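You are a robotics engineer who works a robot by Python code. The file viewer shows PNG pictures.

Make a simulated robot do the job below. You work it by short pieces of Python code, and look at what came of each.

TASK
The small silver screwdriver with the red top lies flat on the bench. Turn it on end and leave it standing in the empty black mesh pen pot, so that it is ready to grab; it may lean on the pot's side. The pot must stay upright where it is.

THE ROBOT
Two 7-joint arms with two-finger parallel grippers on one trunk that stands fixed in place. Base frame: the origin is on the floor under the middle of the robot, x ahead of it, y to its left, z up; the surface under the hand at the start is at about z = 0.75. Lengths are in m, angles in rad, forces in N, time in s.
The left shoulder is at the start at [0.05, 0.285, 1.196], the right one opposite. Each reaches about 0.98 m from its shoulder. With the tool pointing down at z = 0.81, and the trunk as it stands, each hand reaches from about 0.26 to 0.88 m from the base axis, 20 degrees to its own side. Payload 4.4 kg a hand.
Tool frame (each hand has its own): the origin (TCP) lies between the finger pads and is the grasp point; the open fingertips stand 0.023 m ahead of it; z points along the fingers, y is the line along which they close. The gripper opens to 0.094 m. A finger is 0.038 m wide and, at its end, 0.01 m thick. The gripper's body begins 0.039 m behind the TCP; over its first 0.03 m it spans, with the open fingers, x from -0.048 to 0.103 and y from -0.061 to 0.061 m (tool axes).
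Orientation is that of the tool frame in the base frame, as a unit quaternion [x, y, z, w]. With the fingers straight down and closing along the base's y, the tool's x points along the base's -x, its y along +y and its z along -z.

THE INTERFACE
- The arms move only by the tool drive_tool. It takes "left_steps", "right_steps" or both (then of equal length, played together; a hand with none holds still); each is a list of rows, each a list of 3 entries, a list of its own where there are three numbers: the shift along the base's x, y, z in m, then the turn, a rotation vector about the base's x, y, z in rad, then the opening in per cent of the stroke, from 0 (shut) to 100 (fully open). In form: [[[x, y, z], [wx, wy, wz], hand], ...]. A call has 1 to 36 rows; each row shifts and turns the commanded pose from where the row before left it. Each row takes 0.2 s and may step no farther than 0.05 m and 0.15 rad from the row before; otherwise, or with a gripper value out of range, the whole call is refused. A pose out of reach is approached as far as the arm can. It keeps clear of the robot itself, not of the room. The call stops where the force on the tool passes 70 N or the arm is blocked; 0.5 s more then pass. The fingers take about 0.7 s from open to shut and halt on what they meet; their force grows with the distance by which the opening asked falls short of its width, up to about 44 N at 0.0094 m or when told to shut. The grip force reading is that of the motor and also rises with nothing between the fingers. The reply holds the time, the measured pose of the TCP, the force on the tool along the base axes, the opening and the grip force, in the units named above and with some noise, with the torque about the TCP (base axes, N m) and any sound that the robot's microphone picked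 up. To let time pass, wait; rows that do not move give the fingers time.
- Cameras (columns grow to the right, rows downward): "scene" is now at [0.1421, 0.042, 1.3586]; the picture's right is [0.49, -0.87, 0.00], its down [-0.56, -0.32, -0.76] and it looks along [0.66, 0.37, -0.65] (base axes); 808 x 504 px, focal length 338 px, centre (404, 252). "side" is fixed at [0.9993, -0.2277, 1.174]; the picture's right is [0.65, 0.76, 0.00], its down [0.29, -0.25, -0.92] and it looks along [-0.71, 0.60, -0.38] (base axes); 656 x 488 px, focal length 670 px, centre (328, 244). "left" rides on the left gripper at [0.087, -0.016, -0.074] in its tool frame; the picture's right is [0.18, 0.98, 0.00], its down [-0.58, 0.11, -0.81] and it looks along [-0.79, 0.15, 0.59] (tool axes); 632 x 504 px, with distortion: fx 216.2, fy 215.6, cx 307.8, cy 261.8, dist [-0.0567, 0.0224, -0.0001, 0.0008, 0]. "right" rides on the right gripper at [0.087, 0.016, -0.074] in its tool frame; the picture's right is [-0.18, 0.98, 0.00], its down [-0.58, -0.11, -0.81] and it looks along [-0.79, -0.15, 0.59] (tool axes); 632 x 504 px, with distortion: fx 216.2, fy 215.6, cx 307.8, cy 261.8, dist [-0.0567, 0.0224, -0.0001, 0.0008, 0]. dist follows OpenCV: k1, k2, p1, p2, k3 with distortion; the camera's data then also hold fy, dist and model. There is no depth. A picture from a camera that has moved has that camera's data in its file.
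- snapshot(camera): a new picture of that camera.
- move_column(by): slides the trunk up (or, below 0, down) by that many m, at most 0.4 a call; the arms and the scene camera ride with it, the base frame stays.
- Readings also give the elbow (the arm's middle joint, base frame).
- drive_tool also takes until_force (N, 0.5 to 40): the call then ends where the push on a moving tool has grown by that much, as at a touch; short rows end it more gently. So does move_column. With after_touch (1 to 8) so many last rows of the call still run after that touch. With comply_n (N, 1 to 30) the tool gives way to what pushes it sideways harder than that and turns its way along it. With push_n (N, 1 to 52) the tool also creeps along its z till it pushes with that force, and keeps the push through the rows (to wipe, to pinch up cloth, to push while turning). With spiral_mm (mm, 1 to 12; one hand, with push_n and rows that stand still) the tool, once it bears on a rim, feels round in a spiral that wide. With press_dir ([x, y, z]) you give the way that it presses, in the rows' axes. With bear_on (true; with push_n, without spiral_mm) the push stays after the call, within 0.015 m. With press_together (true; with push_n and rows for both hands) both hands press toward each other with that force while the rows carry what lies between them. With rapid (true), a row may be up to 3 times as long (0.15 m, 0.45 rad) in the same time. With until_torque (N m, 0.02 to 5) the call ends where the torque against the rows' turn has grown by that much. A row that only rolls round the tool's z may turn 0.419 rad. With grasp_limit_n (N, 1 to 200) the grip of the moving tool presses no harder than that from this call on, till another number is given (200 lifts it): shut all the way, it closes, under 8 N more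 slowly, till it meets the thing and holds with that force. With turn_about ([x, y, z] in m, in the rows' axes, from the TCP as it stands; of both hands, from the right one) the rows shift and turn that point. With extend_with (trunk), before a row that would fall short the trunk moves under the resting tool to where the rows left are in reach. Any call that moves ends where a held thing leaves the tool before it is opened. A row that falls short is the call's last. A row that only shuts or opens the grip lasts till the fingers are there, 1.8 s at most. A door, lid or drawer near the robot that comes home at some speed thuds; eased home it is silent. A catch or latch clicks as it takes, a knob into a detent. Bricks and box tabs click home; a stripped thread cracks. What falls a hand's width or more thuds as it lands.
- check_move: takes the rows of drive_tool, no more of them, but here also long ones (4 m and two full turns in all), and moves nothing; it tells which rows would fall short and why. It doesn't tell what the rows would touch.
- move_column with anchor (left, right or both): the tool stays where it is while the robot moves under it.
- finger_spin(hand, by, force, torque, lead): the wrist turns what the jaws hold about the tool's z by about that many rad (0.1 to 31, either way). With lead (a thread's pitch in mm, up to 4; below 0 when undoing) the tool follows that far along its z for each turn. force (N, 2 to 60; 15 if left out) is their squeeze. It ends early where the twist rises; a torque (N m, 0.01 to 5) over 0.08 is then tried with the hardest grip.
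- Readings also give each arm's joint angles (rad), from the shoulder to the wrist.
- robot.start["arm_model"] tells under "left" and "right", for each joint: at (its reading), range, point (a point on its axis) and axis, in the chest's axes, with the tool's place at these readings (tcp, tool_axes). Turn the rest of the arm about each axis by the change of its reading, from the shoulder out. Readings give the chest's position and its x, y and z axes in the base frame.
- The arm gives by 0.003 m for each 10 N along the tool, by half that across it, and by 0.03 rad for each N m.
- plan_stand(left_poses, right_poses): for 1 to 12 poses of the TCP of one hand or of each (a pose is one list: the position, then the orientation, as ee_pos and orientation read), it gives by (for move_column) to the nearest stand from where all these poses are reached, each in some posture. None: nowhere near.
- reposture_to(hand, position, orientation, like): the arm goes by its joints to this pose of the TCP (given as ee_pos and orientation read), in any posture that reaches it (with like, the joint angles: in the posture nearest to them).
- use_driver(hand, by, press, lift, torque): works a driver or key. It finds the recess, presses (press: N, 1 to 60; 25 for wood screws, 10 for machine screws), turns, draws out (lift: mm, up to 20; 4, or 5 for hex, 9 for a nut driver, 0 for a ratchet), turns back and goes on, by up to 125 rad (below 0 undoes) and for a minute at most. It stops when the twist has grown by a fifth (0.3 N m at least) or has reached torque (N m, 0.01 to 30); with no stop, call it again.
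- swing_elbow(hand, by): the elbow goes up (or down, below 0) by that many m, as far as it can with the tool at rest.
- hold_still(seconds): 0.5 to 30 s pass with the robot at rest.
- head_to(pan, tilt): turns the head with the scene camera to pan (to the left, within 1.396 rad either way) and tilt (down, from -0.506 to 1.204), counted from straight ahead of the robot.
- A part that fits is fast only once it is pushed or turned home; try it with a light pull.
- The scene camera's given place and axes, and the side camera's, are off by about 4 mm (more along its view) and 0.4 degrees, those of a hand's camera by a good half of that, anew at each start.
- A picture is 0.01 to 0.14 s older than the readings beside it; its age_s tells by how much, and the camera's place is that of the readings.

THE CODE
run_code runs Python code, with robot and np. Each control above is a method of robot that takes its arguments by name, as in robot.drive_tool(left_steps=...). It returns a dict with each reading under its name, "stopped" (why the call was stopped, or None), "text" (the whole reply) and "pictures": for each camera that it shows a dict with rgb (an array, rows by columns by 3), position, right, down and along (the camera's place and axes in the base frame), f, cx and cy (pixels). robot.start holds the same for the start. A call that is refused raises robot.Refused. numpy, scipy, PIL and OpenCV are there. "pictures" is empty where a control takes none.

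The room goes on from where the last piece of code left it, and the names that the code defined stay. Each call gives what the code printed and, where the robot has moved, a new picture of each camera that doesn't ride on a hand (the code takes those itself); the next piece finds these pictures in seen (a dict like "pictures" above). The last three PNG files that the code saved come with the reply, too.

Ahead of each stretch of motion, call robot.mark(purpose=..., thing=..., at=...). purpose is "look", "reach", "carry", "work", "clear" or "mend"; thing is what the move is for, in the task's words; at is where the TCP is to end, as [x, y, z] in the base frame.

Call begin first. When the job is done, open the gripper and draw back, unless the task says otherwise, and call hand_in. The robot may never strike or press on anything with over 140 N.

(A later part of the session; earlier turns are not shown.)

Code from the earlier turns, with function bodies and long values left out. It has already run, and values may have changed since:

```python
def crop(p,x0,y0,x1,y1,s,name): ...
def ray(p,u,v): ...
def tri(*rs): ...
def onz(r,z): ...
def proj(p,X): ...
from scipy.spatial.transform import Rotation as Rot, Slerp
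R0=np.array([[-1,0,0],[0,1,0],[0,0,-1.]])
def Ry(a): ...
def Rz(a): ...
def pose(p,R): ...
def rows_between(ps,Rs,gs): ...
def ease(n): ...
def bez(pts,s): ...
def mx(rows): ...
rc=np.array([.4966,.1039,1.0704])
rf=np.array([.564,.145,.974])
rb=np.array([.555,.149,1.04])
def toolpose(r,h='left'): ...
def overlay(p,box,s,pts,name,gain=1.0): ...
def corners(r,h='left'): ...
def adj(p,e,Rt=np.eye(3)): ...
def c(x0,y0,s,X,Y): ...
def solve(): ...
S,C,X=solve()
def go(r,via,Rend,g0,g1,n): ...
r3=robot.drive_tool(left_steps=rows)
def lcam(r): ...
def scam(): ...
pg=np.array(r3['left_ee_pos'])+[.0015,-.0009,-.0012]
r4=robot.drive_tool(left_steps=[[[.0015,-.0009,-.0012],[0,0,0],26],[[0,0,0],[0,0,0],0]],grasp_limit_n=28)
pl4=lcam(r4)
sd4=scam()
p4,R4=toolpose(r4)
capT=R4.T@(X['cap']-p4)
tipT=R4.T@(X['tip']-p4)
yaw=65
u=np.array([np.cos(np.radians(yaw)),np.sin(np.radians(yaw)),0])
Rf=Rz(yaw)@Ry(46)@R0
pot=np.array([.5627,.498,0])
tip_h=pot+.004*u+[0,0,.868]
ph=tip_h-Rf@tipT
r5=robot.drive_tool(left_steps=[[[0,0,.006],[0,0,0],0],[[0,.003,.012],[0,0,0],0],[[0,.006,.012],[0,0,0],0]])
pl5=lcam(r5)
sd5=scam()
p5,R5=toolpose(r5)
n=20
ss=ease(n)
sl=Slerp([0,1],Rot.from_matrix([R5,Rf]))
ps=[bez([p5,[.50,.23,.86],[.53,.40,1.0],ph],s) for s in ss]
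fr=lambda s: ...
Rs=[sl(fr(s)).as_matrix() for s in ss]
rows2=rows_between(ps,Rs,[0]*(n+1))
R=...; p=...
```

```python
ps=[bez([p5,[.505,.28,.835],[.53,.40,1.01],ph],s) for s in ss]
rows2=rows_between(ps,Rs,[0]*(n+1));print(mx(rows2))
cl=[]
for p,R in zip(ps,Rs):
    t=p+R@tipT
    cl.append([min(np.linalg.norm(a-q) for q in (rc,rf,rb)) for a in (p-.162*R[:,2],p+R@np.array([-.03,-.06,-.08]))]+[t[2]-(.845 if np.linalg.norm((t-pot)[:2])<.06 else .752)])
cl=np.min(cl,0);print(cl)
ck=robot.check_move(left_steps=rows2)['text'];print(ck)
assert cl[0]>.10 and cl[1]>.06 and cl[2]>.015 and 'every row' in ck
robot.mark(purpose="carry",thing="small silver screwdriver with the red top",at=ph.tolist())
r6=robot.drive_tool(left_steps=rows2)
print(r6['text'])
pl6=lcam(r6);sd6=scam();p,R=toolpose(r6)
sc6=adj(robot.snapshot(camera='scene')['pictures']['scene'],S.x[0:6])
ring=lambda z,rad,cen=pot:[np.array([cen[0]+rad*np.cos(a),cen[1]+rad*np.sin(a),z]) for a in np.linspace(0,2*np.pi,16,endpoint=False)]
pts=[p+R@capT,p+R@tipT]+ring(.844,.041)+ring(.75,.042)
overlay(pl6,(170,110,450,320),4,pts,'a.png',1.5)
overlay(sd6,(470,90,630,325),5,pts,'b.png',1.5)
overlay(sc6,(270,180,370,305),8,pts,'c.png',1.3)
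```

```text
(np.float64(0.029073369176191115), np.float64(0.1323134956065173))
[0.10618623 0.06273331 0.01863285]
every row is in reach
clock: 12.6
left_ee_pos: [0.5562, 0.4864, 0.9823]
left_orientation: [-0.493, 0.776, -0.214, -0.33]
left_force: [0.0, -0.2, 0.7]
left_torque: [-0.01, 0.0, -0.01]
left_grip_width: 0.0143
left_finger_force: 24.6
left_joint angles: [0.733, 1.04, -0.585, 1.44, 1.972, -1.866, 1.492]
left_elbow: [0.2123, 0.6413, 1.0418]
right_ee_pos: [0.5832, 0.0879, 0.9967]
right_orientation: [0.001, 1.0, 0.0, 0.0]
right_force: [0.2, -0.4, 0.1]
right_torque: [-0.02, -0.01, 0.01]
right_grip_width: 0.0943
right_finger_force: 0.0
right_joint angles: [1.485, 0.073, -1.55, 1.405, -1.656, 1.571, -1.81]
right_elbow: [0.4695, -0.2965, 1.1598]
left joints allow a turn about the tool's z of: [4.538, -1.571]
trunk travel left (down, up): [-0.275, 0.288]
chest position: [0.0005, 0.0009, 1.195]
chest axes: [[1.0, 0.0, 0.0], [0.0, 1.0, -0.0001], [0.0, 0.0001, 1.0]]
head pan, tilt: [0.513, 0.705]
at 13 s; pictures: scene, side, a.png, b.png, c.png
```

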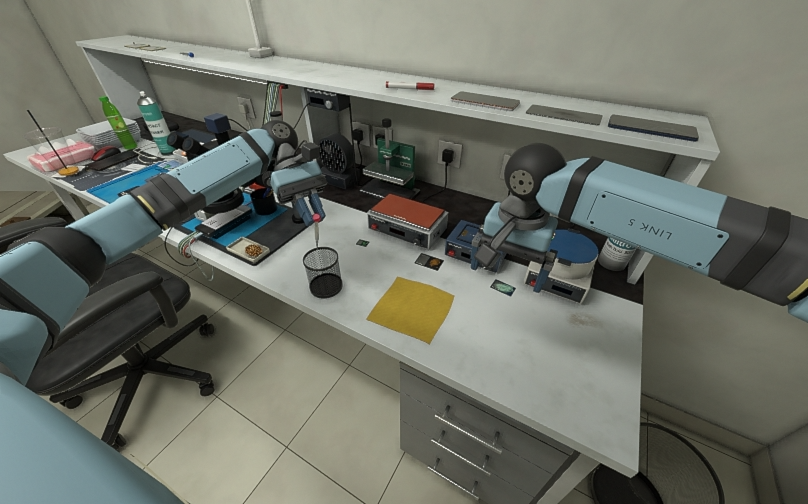

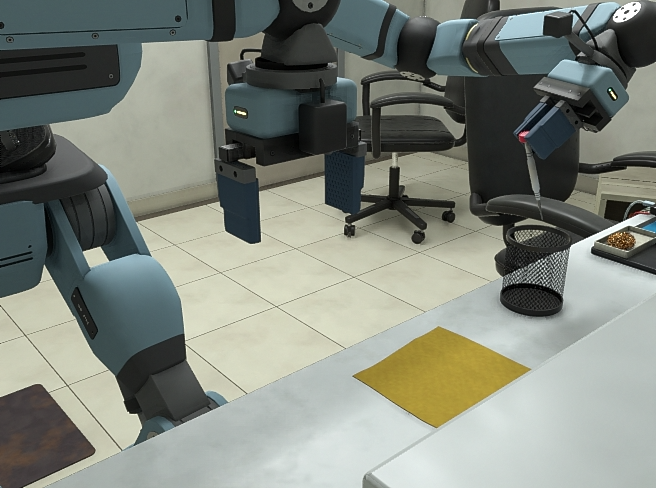

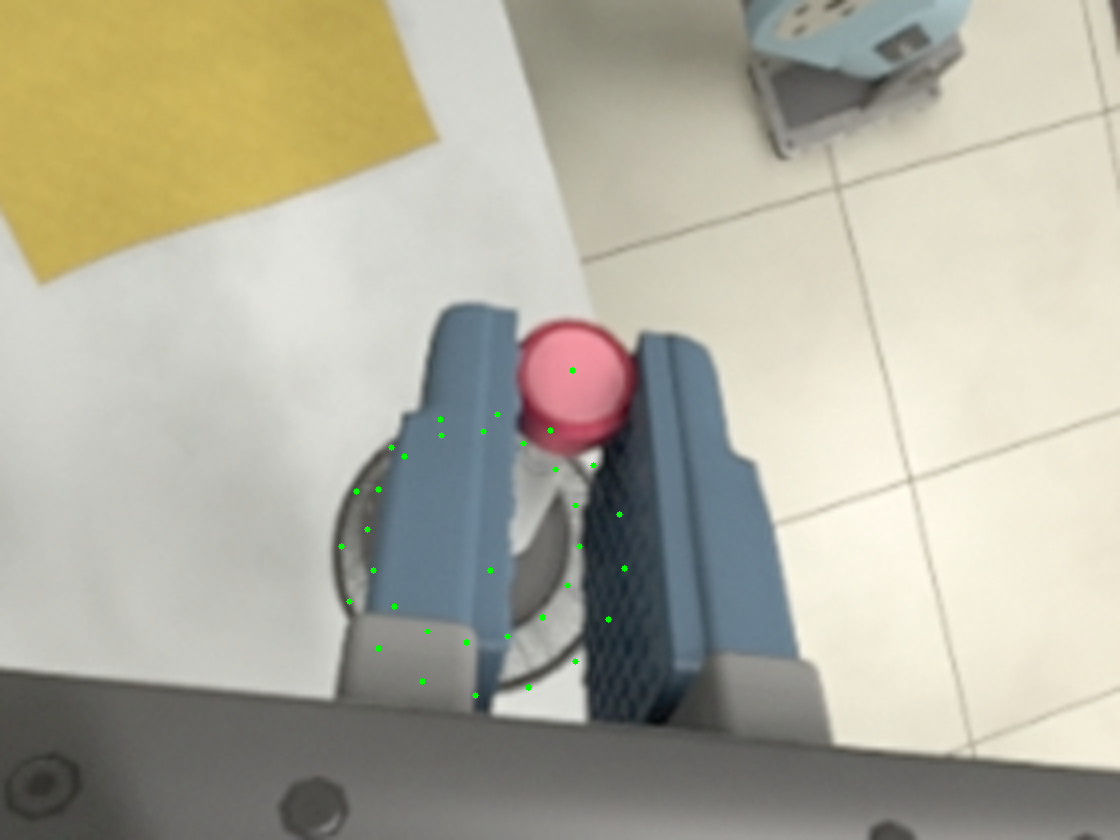

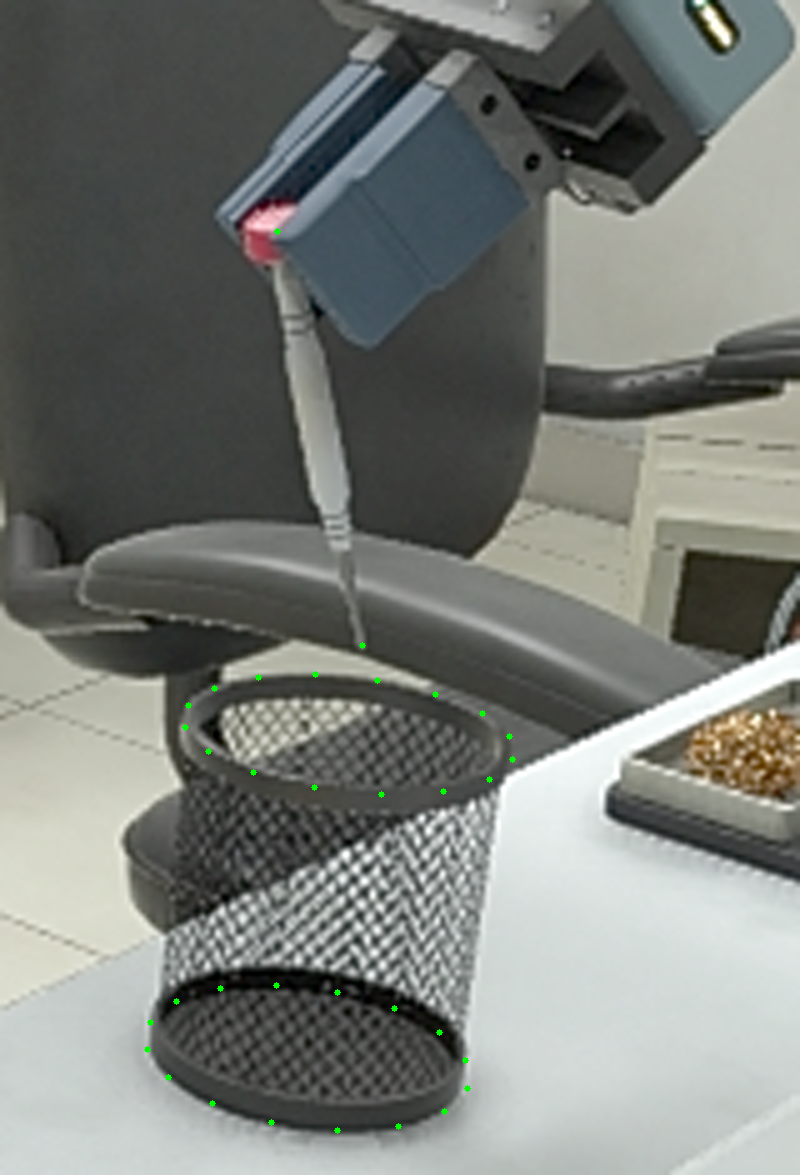

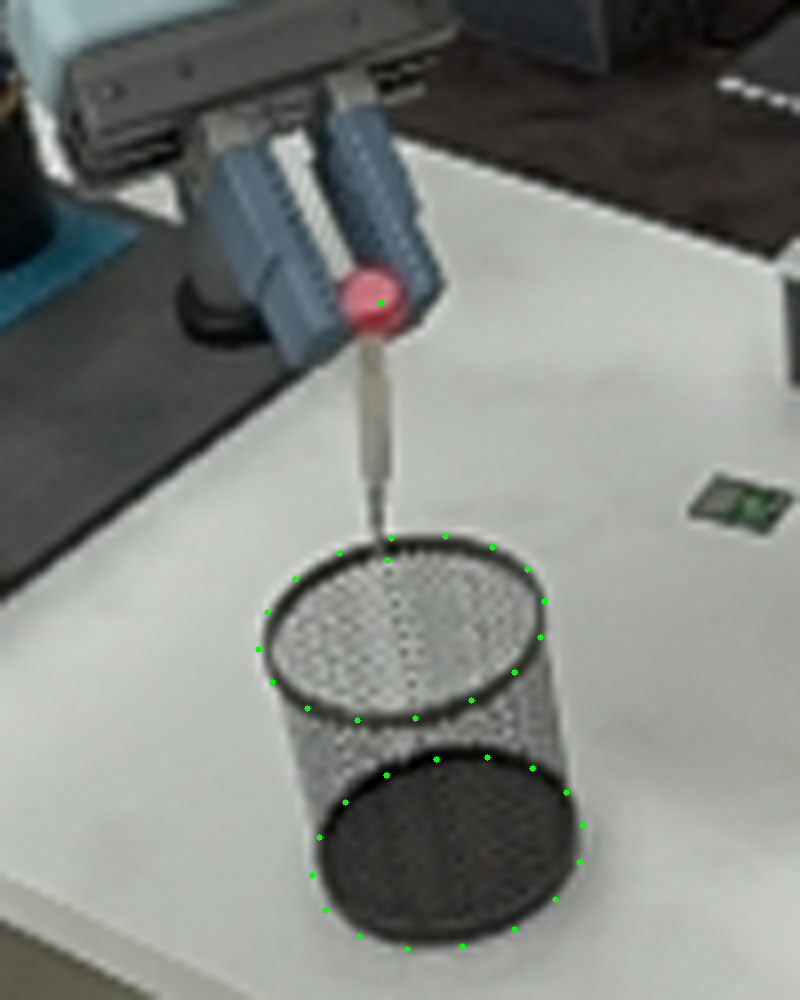

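```python
p6,R6=toolpose(r6)
tip_t=pot+.0045*u+[.0008,-.0004,.757]
pd=tip_t-R6@tipT;print(pd,p6+R6@tipT)
rows=go(r6,[pd],R6,0,0,8)
robot.mark(purpose="carry",thing="small silver screwdriver with the red top",at=(pd-[0,0,.005]).tolist())
r7=robot.drive_tool(left_steps=rows)
print(r7['text'])
def look(r,held=True):
    pl=lcam(r);s_=scam();p,R=toolpose(r)
    sc_=adj(robot.snapshot(camera='scene')['pictures']['scene'],S.x[0:6])
    pts=([p+R@capT,p+R@tipT] if held else [])+ring(.844,.041)[::2]+ring(.75,.041)[::2]
    overlay(pl,(170,110,450,320),4,pts,'a.png',1.5)
    overlay(s_,(480,170,630,325),7,pts,'b.png',1.7)
    overlay(sc_,(280,215,360,305),10,pts,'c.png',1.5)
    print('tip',p+R@tipT)
    return pl,s_,sc_
L7=look(r7)
```

```text
[0.55850486 0.48870497 0.87161575] [0.56309692 0.49937341 0.86768425]
clock: 14.6
left_ee_pos: [0.5598, 0.4895, 0.8712]
left_orientation: [-0.493, 0.776, -0.214, -0.33]
left_force: [0.3, -0.4, 0.1]
left_torque: [0.0, 0.01, -0.02]
left_grip_width: 0.0143
left_finger_force: 24.1
left_joint angles: [0.634, 0.967, -0.63, 1.312, 1.864, -1.775, 1.316]
left_elbow: [0.2093, 0.6244, 1.0071]
right_ee_pos: [0.5832, 0.0879, 0.9966]
right_orientation: [0.001, 1.0, 0.0, 0.0]
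right_force: [-0.1, 1.0, -0.1]
right_torque: [0.01, 0.02, 0.0]
right_grip_width: 0.0943
right_finger_force: 0.0
right_joint angles: [1.485, 0.073, -1.552, 1.405, -1.656, 1.571, -1.81]
right_elbow: [0.4695, -0.2965, 1.1598]
left joints allow a turn about the tool's z of: [4.363, -1.745]
trunk travel left (down, up): [-0.275, 0.288]
chest position: [0.0005, 0.0008, 1.1949]
chest axes: [[1.0, 0.0, 0.0], [0.0, 1.0, 0.0], [0.0, 0.0, 1.0]]
head pan, tilt: [0.513, 0.705]
tip [0.56669692 0.50247341 0.75658425]
at 15 s; pictures: scene, side, a.png, b.png, c.png
```

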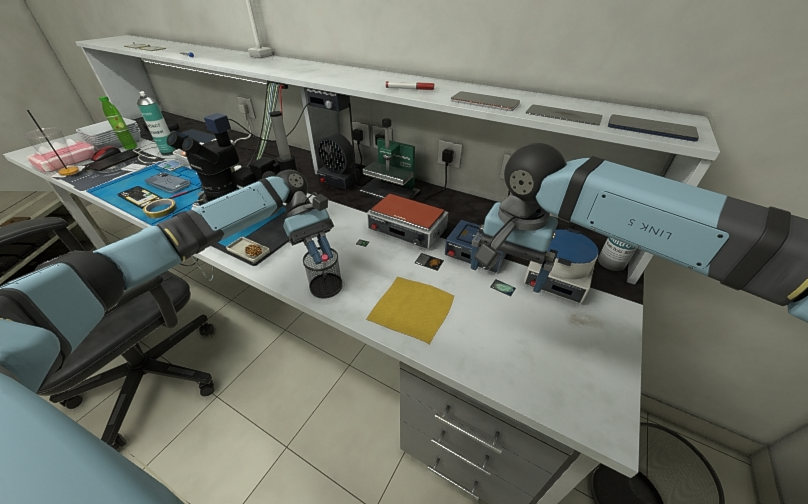

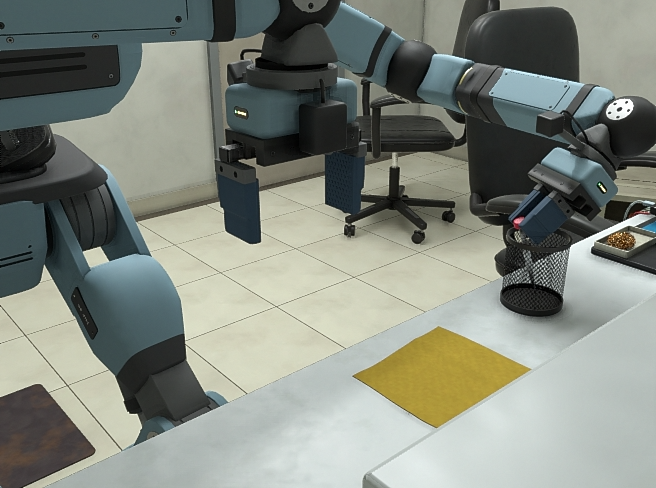

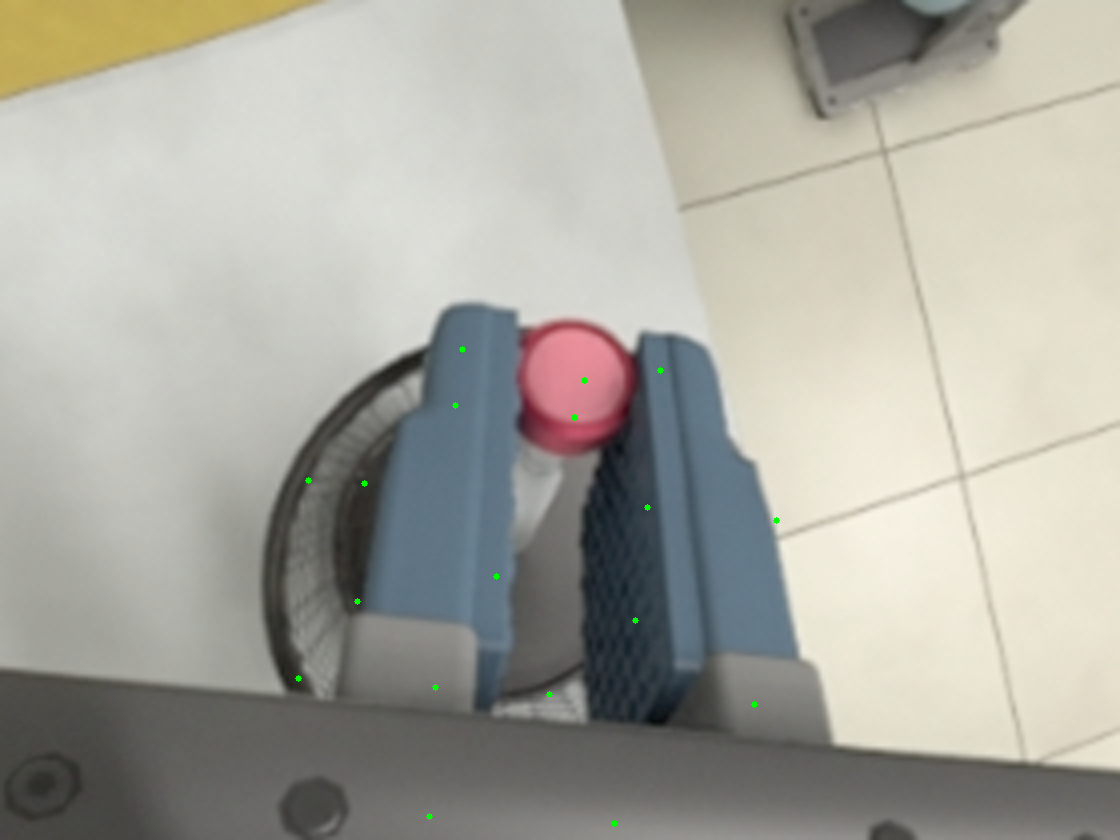

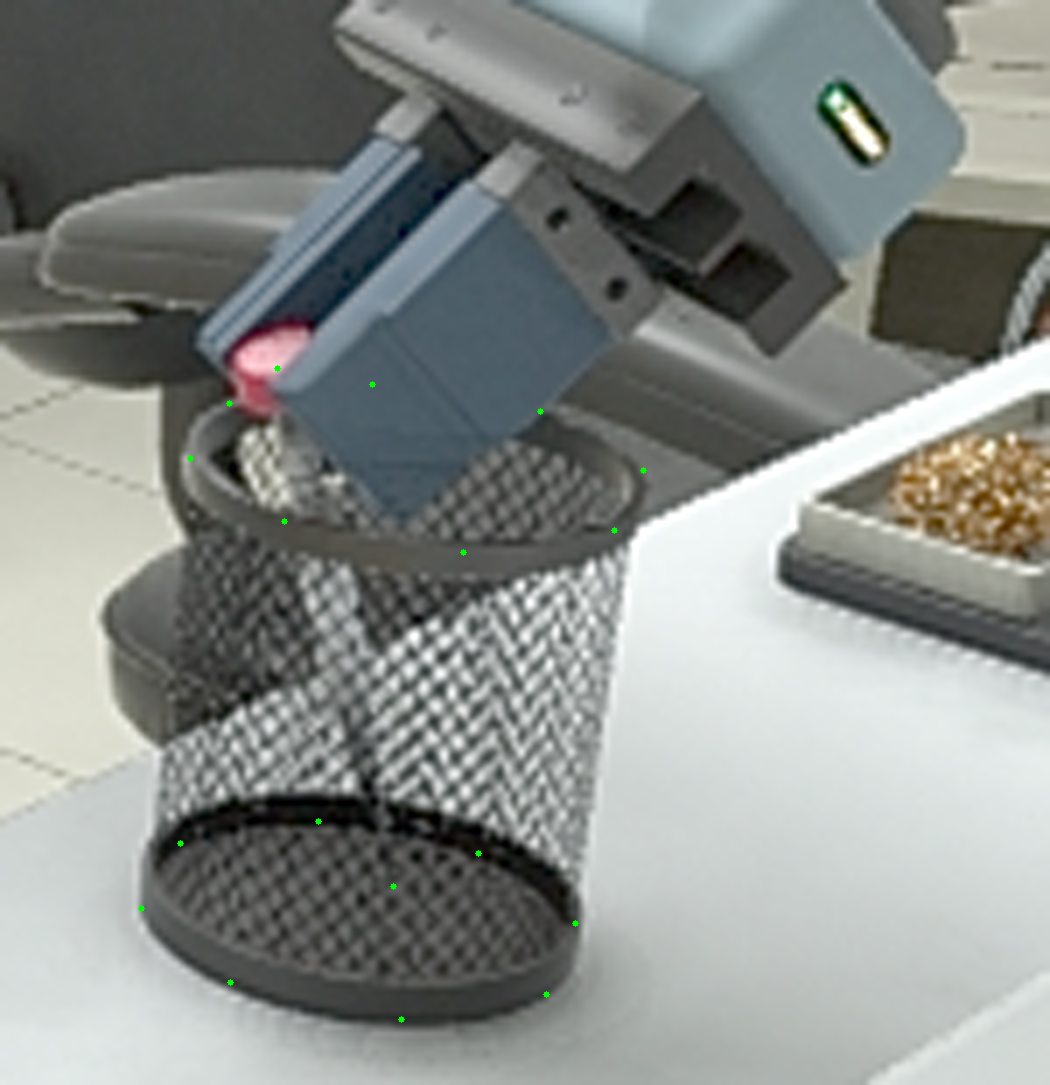

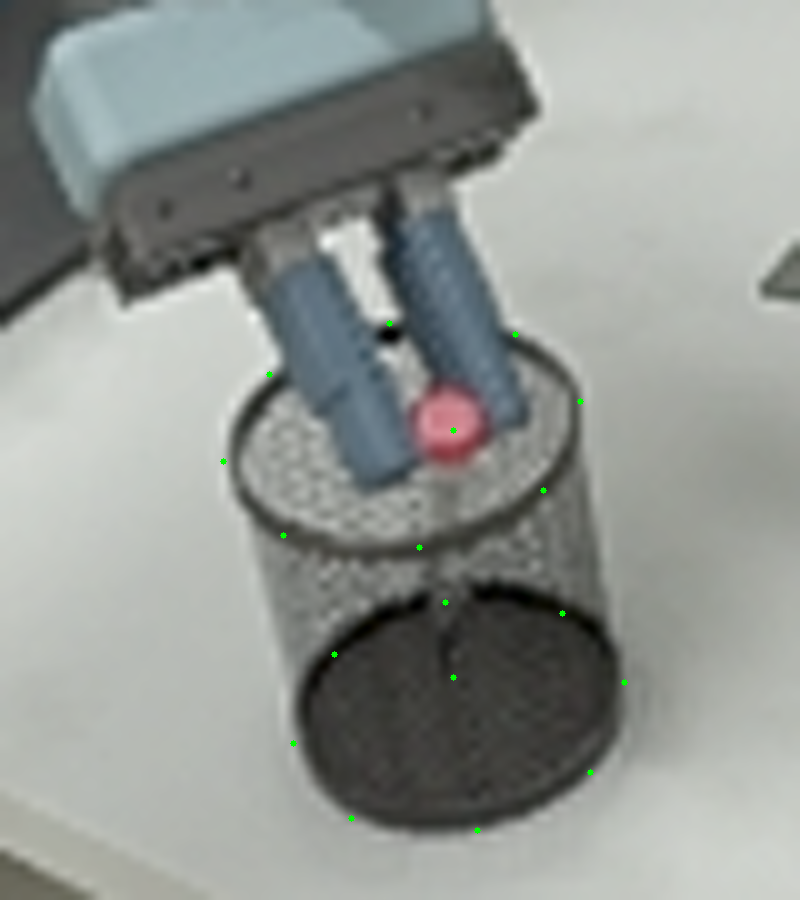

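```python
r8=robot.drive_tool(left_steps=[[[0,0,-.001],[0,0,0],0]]*7,until_force=1.5)
print(r8['text'])
L8=look(r8)
```

```text
clock: 16.2
left_ee_pos: [0.5591, 0.4899, 0.8683]
left_orientation: [-0.493, 0.776, -0.214, -0.33]
left_force: [1.0, -0.3, 0.8]
left_torque: [0.02, 0.03, -0.03]
left_grip_width: 0.0143
left_finger_force: 24.7
left_joint angles: [0.632, 0.965, -0.63, 1.307, 1.862, -1.773, 1.311]
left_elbow: [0.213, 0.6236, 1.0031]
right_ee_pos: [0.5832, 0.0878, 0.9966]
right_orientation: [0.001, 1.0, 0.0, 0.0]
right_force: [0.3, 0.4, -1.2]
right_torque: [-0.03, -0.01, -0.02]
right_grip_width: 0.0943
right_finger_force: 0.1
right_joint angles: [1.485, 0.073, -1.552, 1.405, -1.656, 1.571, -1.81]
right_elbow: [0.4695, -0.2965, 1.1598]
left joints allow a turn about the tool's z of: [4.363, -1.745]
trunk travel left (down, up): [-0.275, 0.288]
chest position: [0.0005, 0.0008, 1.1949]
chest axes: [[1.0, 0.0, 0.0], [0.0, 1.0, 0.0], [0.0, 0.0, 1.0]]
head pan, tilt: [0.513, 0.705]
stopped in row 6 (left hand): the force on the tool changed by as much as was asked; the commanded pose now lies on the row's line, as far along as the tool got
tip [0.56599692 0.50287341 0.75368425]
at 16 s; pictures: scene, side, a.png, b.png, c.png
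```

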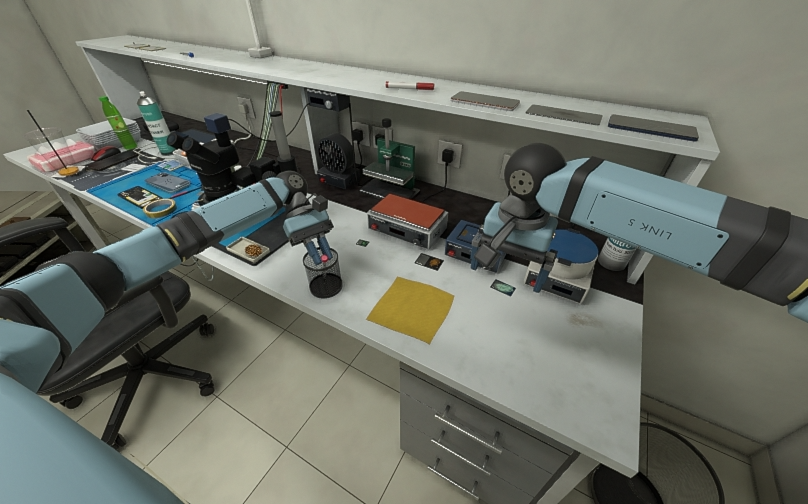

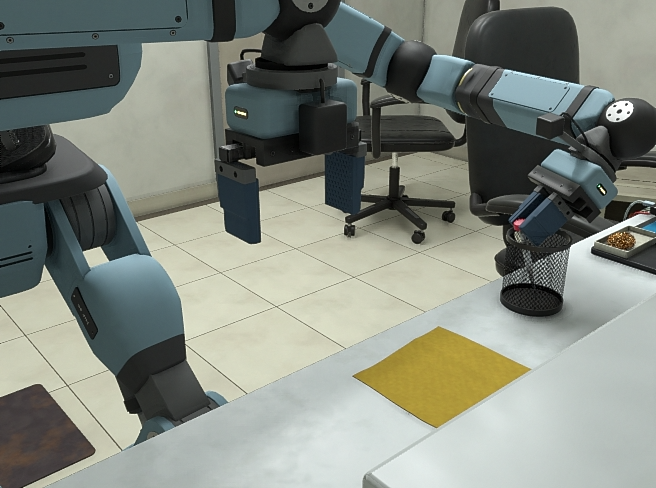

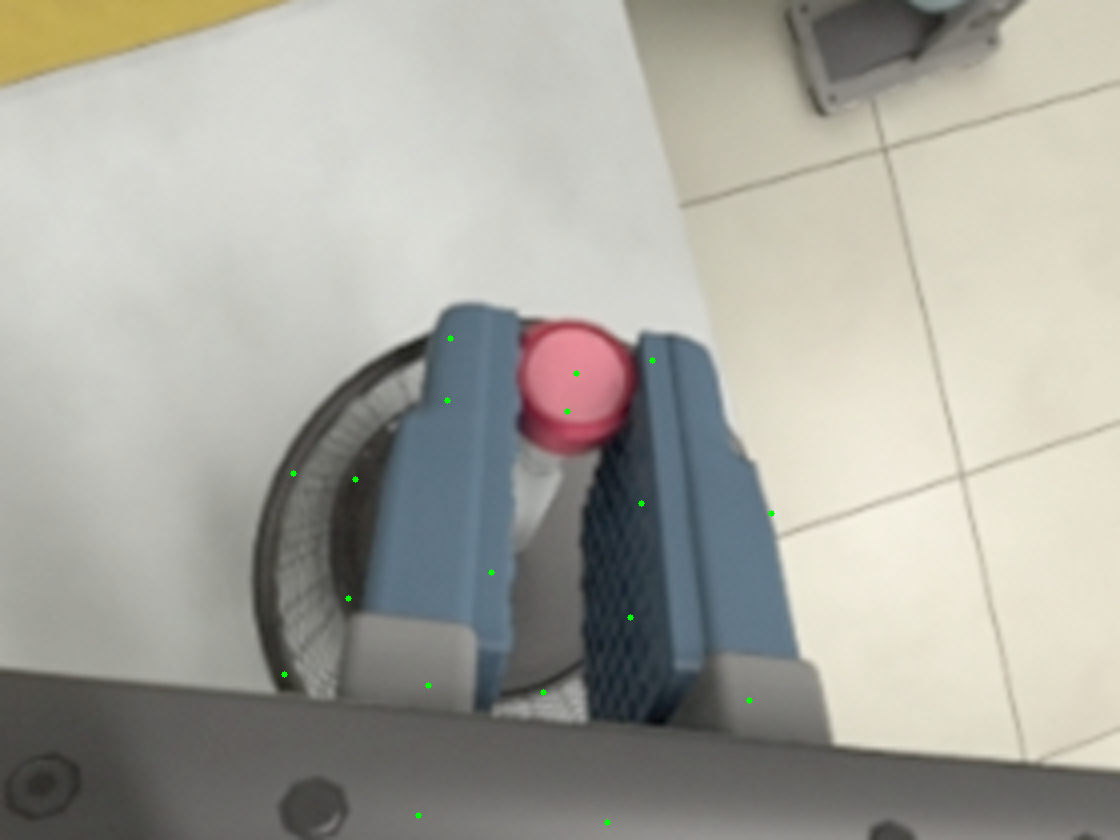

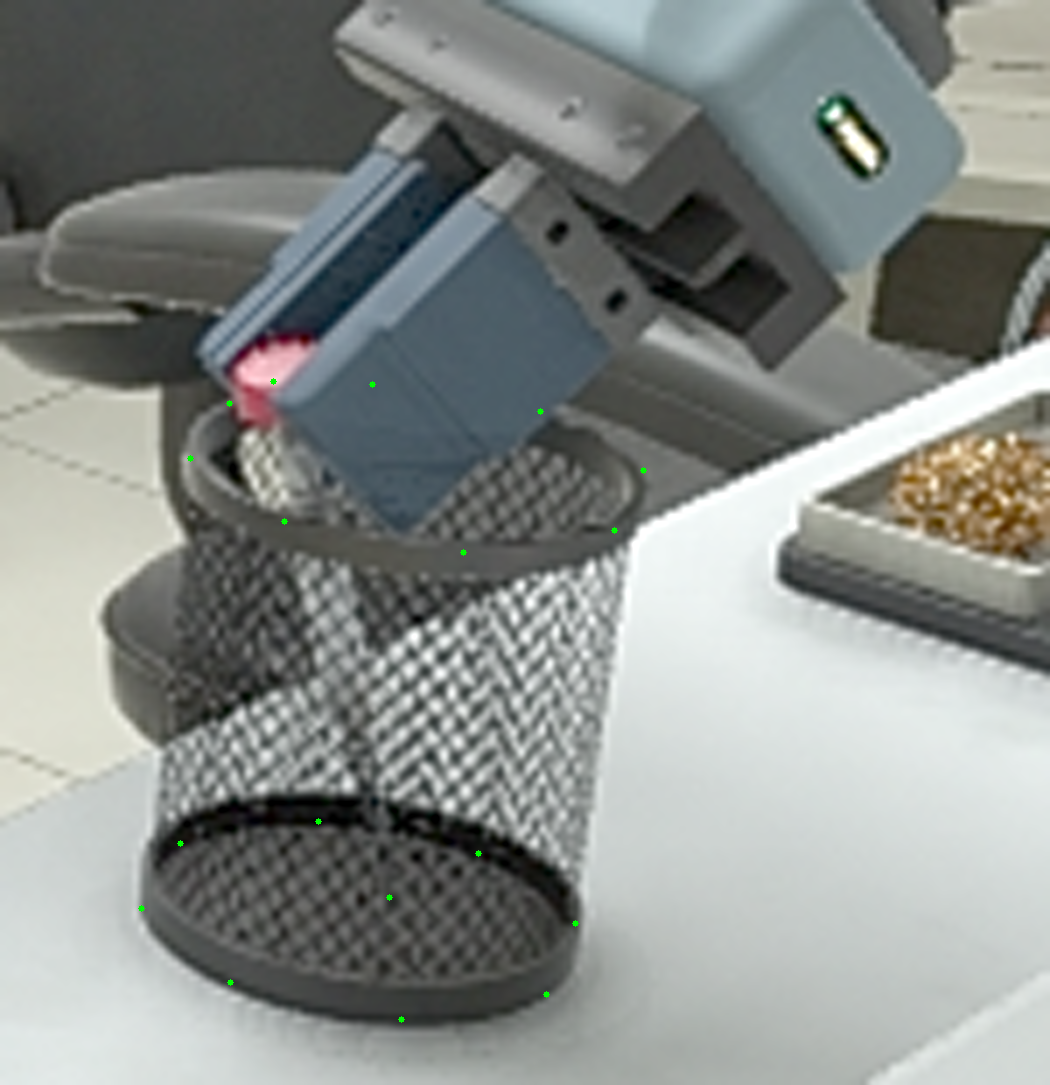

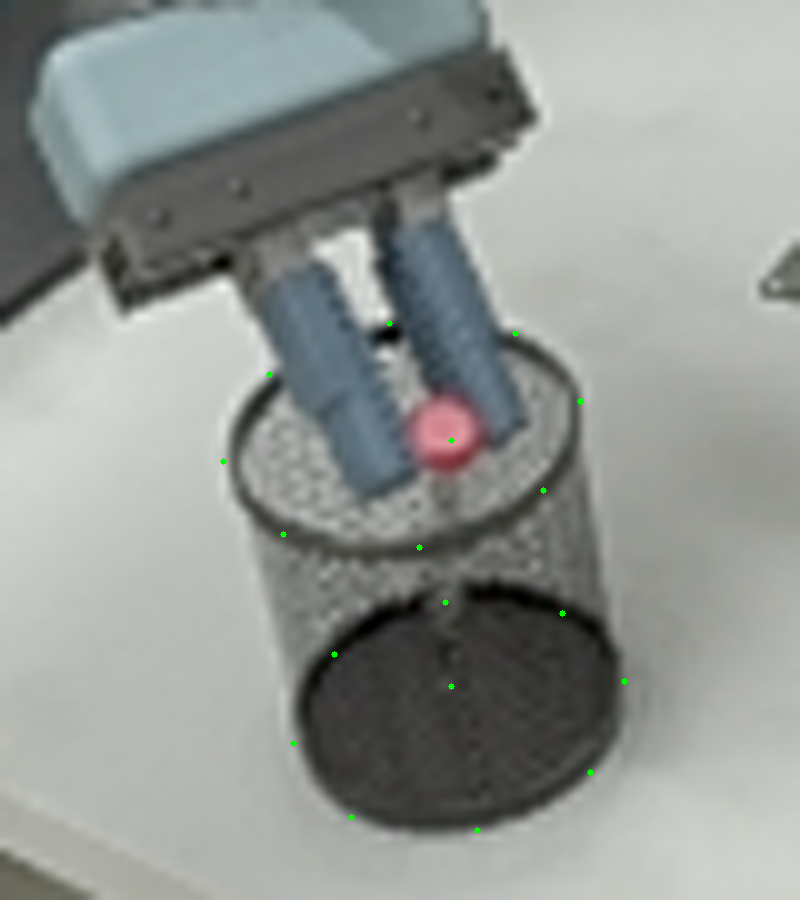

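```python
p8,R8=toolpose(r8)
pe=p8+.05*u*0.6+np.array([-.03,0,.12])
robot.mark(purpose="clear",thing="small silver screwdriver with the red top",at=pe.tolist())
r9=robot.drive_tool(left_steps=[[[0,0,0],[0,0,0],26]])
print(r9['text'])
L9=look(r9,False)
```

```text
clock: 16.7
left_ee_pos: [0.5591, 0.4899, 0.8683]
left_orientation: [-0.493, 0.776, -0.214, -0.33]
left_force: [0.6, -0.8, 0.7]
left_mean force: [0.1, 0.06, -0.27]
left_torque: [0.06, -0.02, 0.01]
left_grip_width: 0.0247
left_finger_force: 0.2
left_joint angles: [0.632, 0.965, -0.63, 1.307, 1.862, -1.773, 1.311]
left_elbow: [0.2099, 0.623, 1.0044]
right_ee_pos: [0.5832, 0.0878, 0.9967]
right_orientation: [0.001, 1.0, 0.0, 0.0]
right_force: [0.1, 0.2, 0.5]
right_mean force: [-0.12, 0.25, -0.05]
right_torque: [-0.01, 0.0, -0.01]
right_grip_width: 0.0943
right_finger_force: 0.0
right_joint angles: [1.485, 0.073, -1.55, 1.405, -1.656, 1.571, -1.81]
right_elbow: [0.4695, -0.2965, 1.1598]
left joints allow a turn about the tool's z of: [4.363, -1.745]
trunk travel left (down, up): [-0.275, 0.288]
chest position: [0.0005, 0.0008, 1.1949]
chest axes: [[1.0, 0.0, 0.0], [0.0, 1.0, 0.0], [0.0, 0.0, 1.0]]
head pan, tilt: [0.513, 0.705]
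tip [0.56599692 0.50287341 0.75368425]
at 17 s; pictures: scene, side, a.png, b.png, c.png
```

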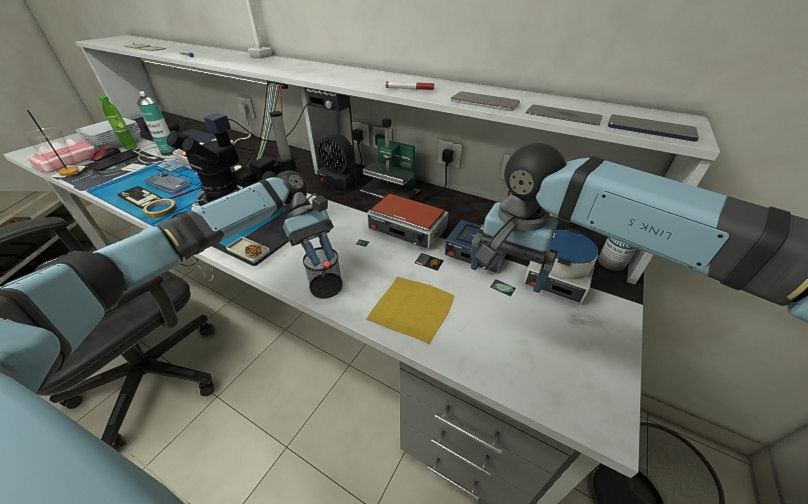

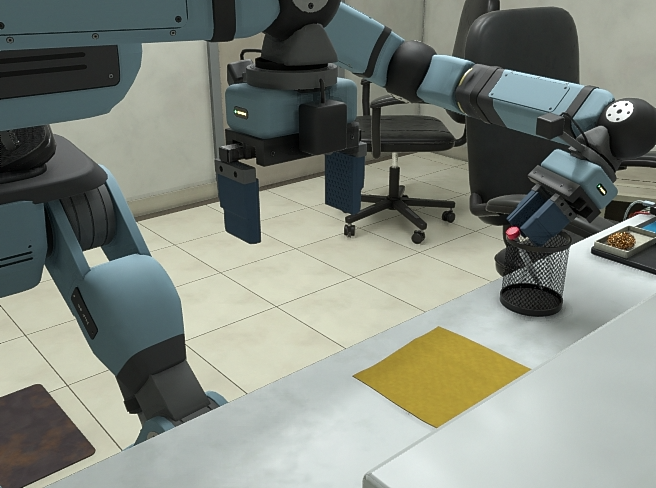

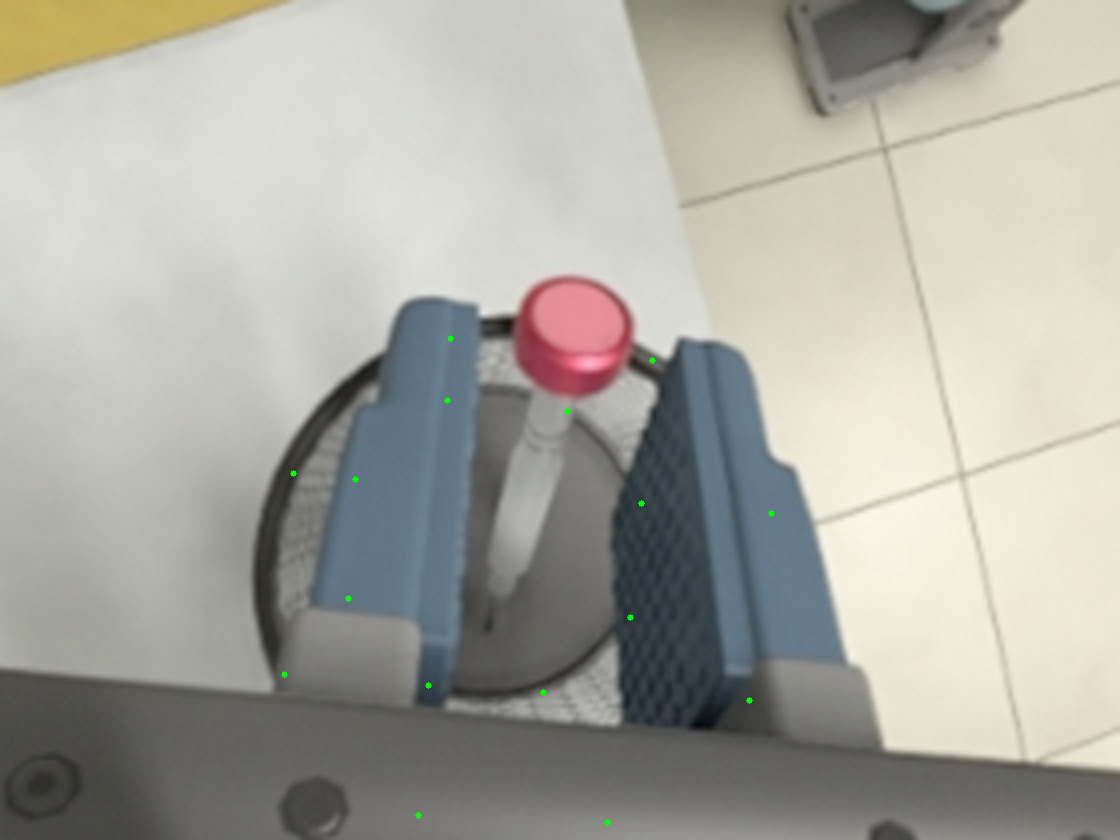

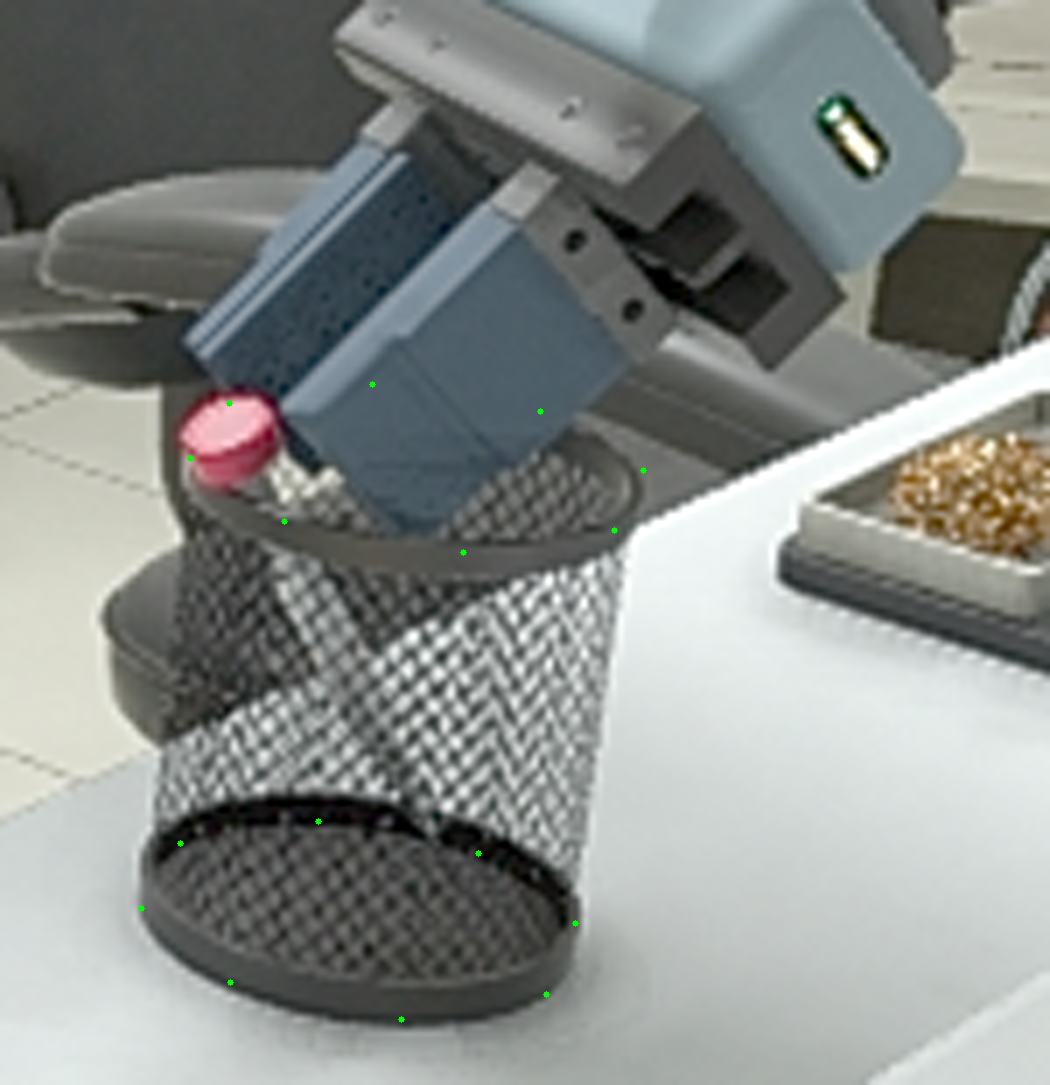

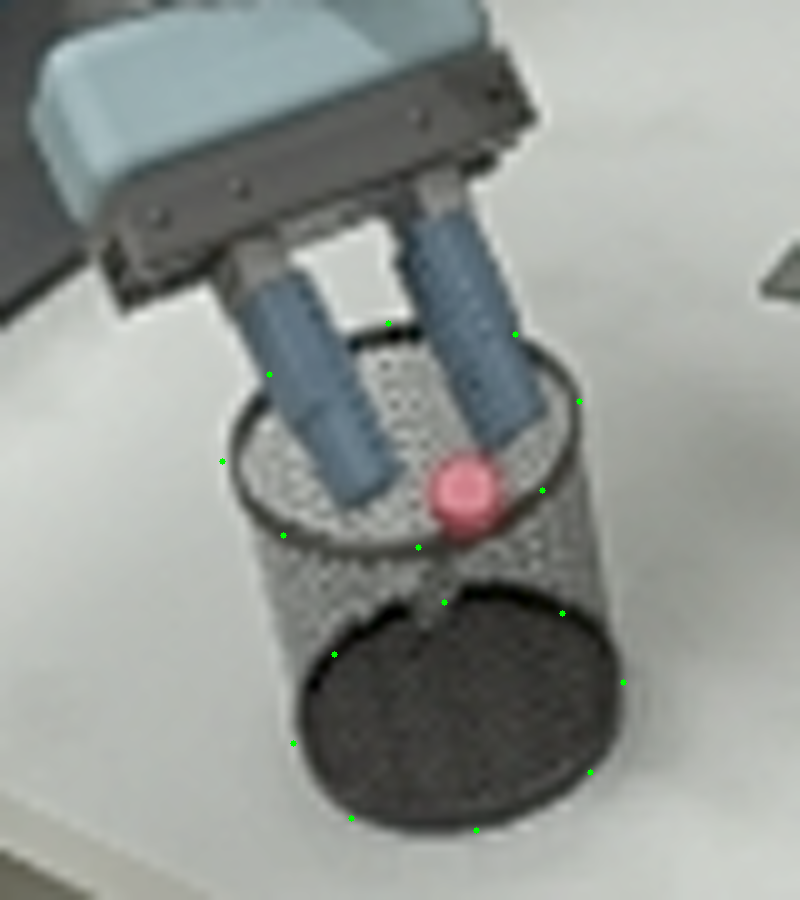

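```python
La=L9
L9=look(r9,False)
def redc(p,box):
    x0,y0,x1,y1=box;a=p['rgb'][y0:y1,x0:x1].astype(int)
    m=(a[...,0]-a[...,1]>30)&(a[...,0]-a[...,2]>15)&(a[...,2]>=a[...,1]-5)
    v,u_=np.nonzero(m);return x0+u_.mean()+.5,y0+v.mean()+.5
for L in (La,L9):
    cs=[redc(L[0],(280,160,350,230)),redc(L[1],(500,215,530,250)),redc(L[2],(315,250,340,275))]
    cp=tri(*[ray(p,*uv) for p,uv in zip(L,cs)]);print(cs,cp)
tp=onz(ray(La[0],170+486/4,110+634/4),.7535);d=cp[0]-tp
print(tp,np.linalg.norm(d),np.degrees(np.arccos(d[2]/np.linalg.norm(d))),np.linalg.norm((tp-pot)[:2]),np.linalg.norm((cp[0]-pot)[:2]))
```

```text
tip [0.56599692 0.50287341 0.75368425]
[(np.float64(313.4048877146631), np.float64(194.10237780713342)), (np.float64(512.6851851851852), np.float64(232.64814814814815)), (np.float64(326.5377358490566), np.float64(264.3679245283019))] (array([0.5458, 0.4633, 0.8531]), [0.0005, 0.0003, 0.0004])
[(np.float64(313.42195767195767), np.float64(194.11507936507937)), (np.float64(512.6851851851852), np.float64(232.64814814814815)), (np.float64(326.6320754716981), np.float64(264.27358490566036))] (array([0.5459, 0.4632, 0.8532]), [0.0004, 0.0004, 0.0004])
[0.5724 0.5181 0.7535] 0.11686038678696901 31.443520934170113 0.022318154045529864 0.038642981251451054
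at 17 s; pictures: a.png, b.png, c.png
```

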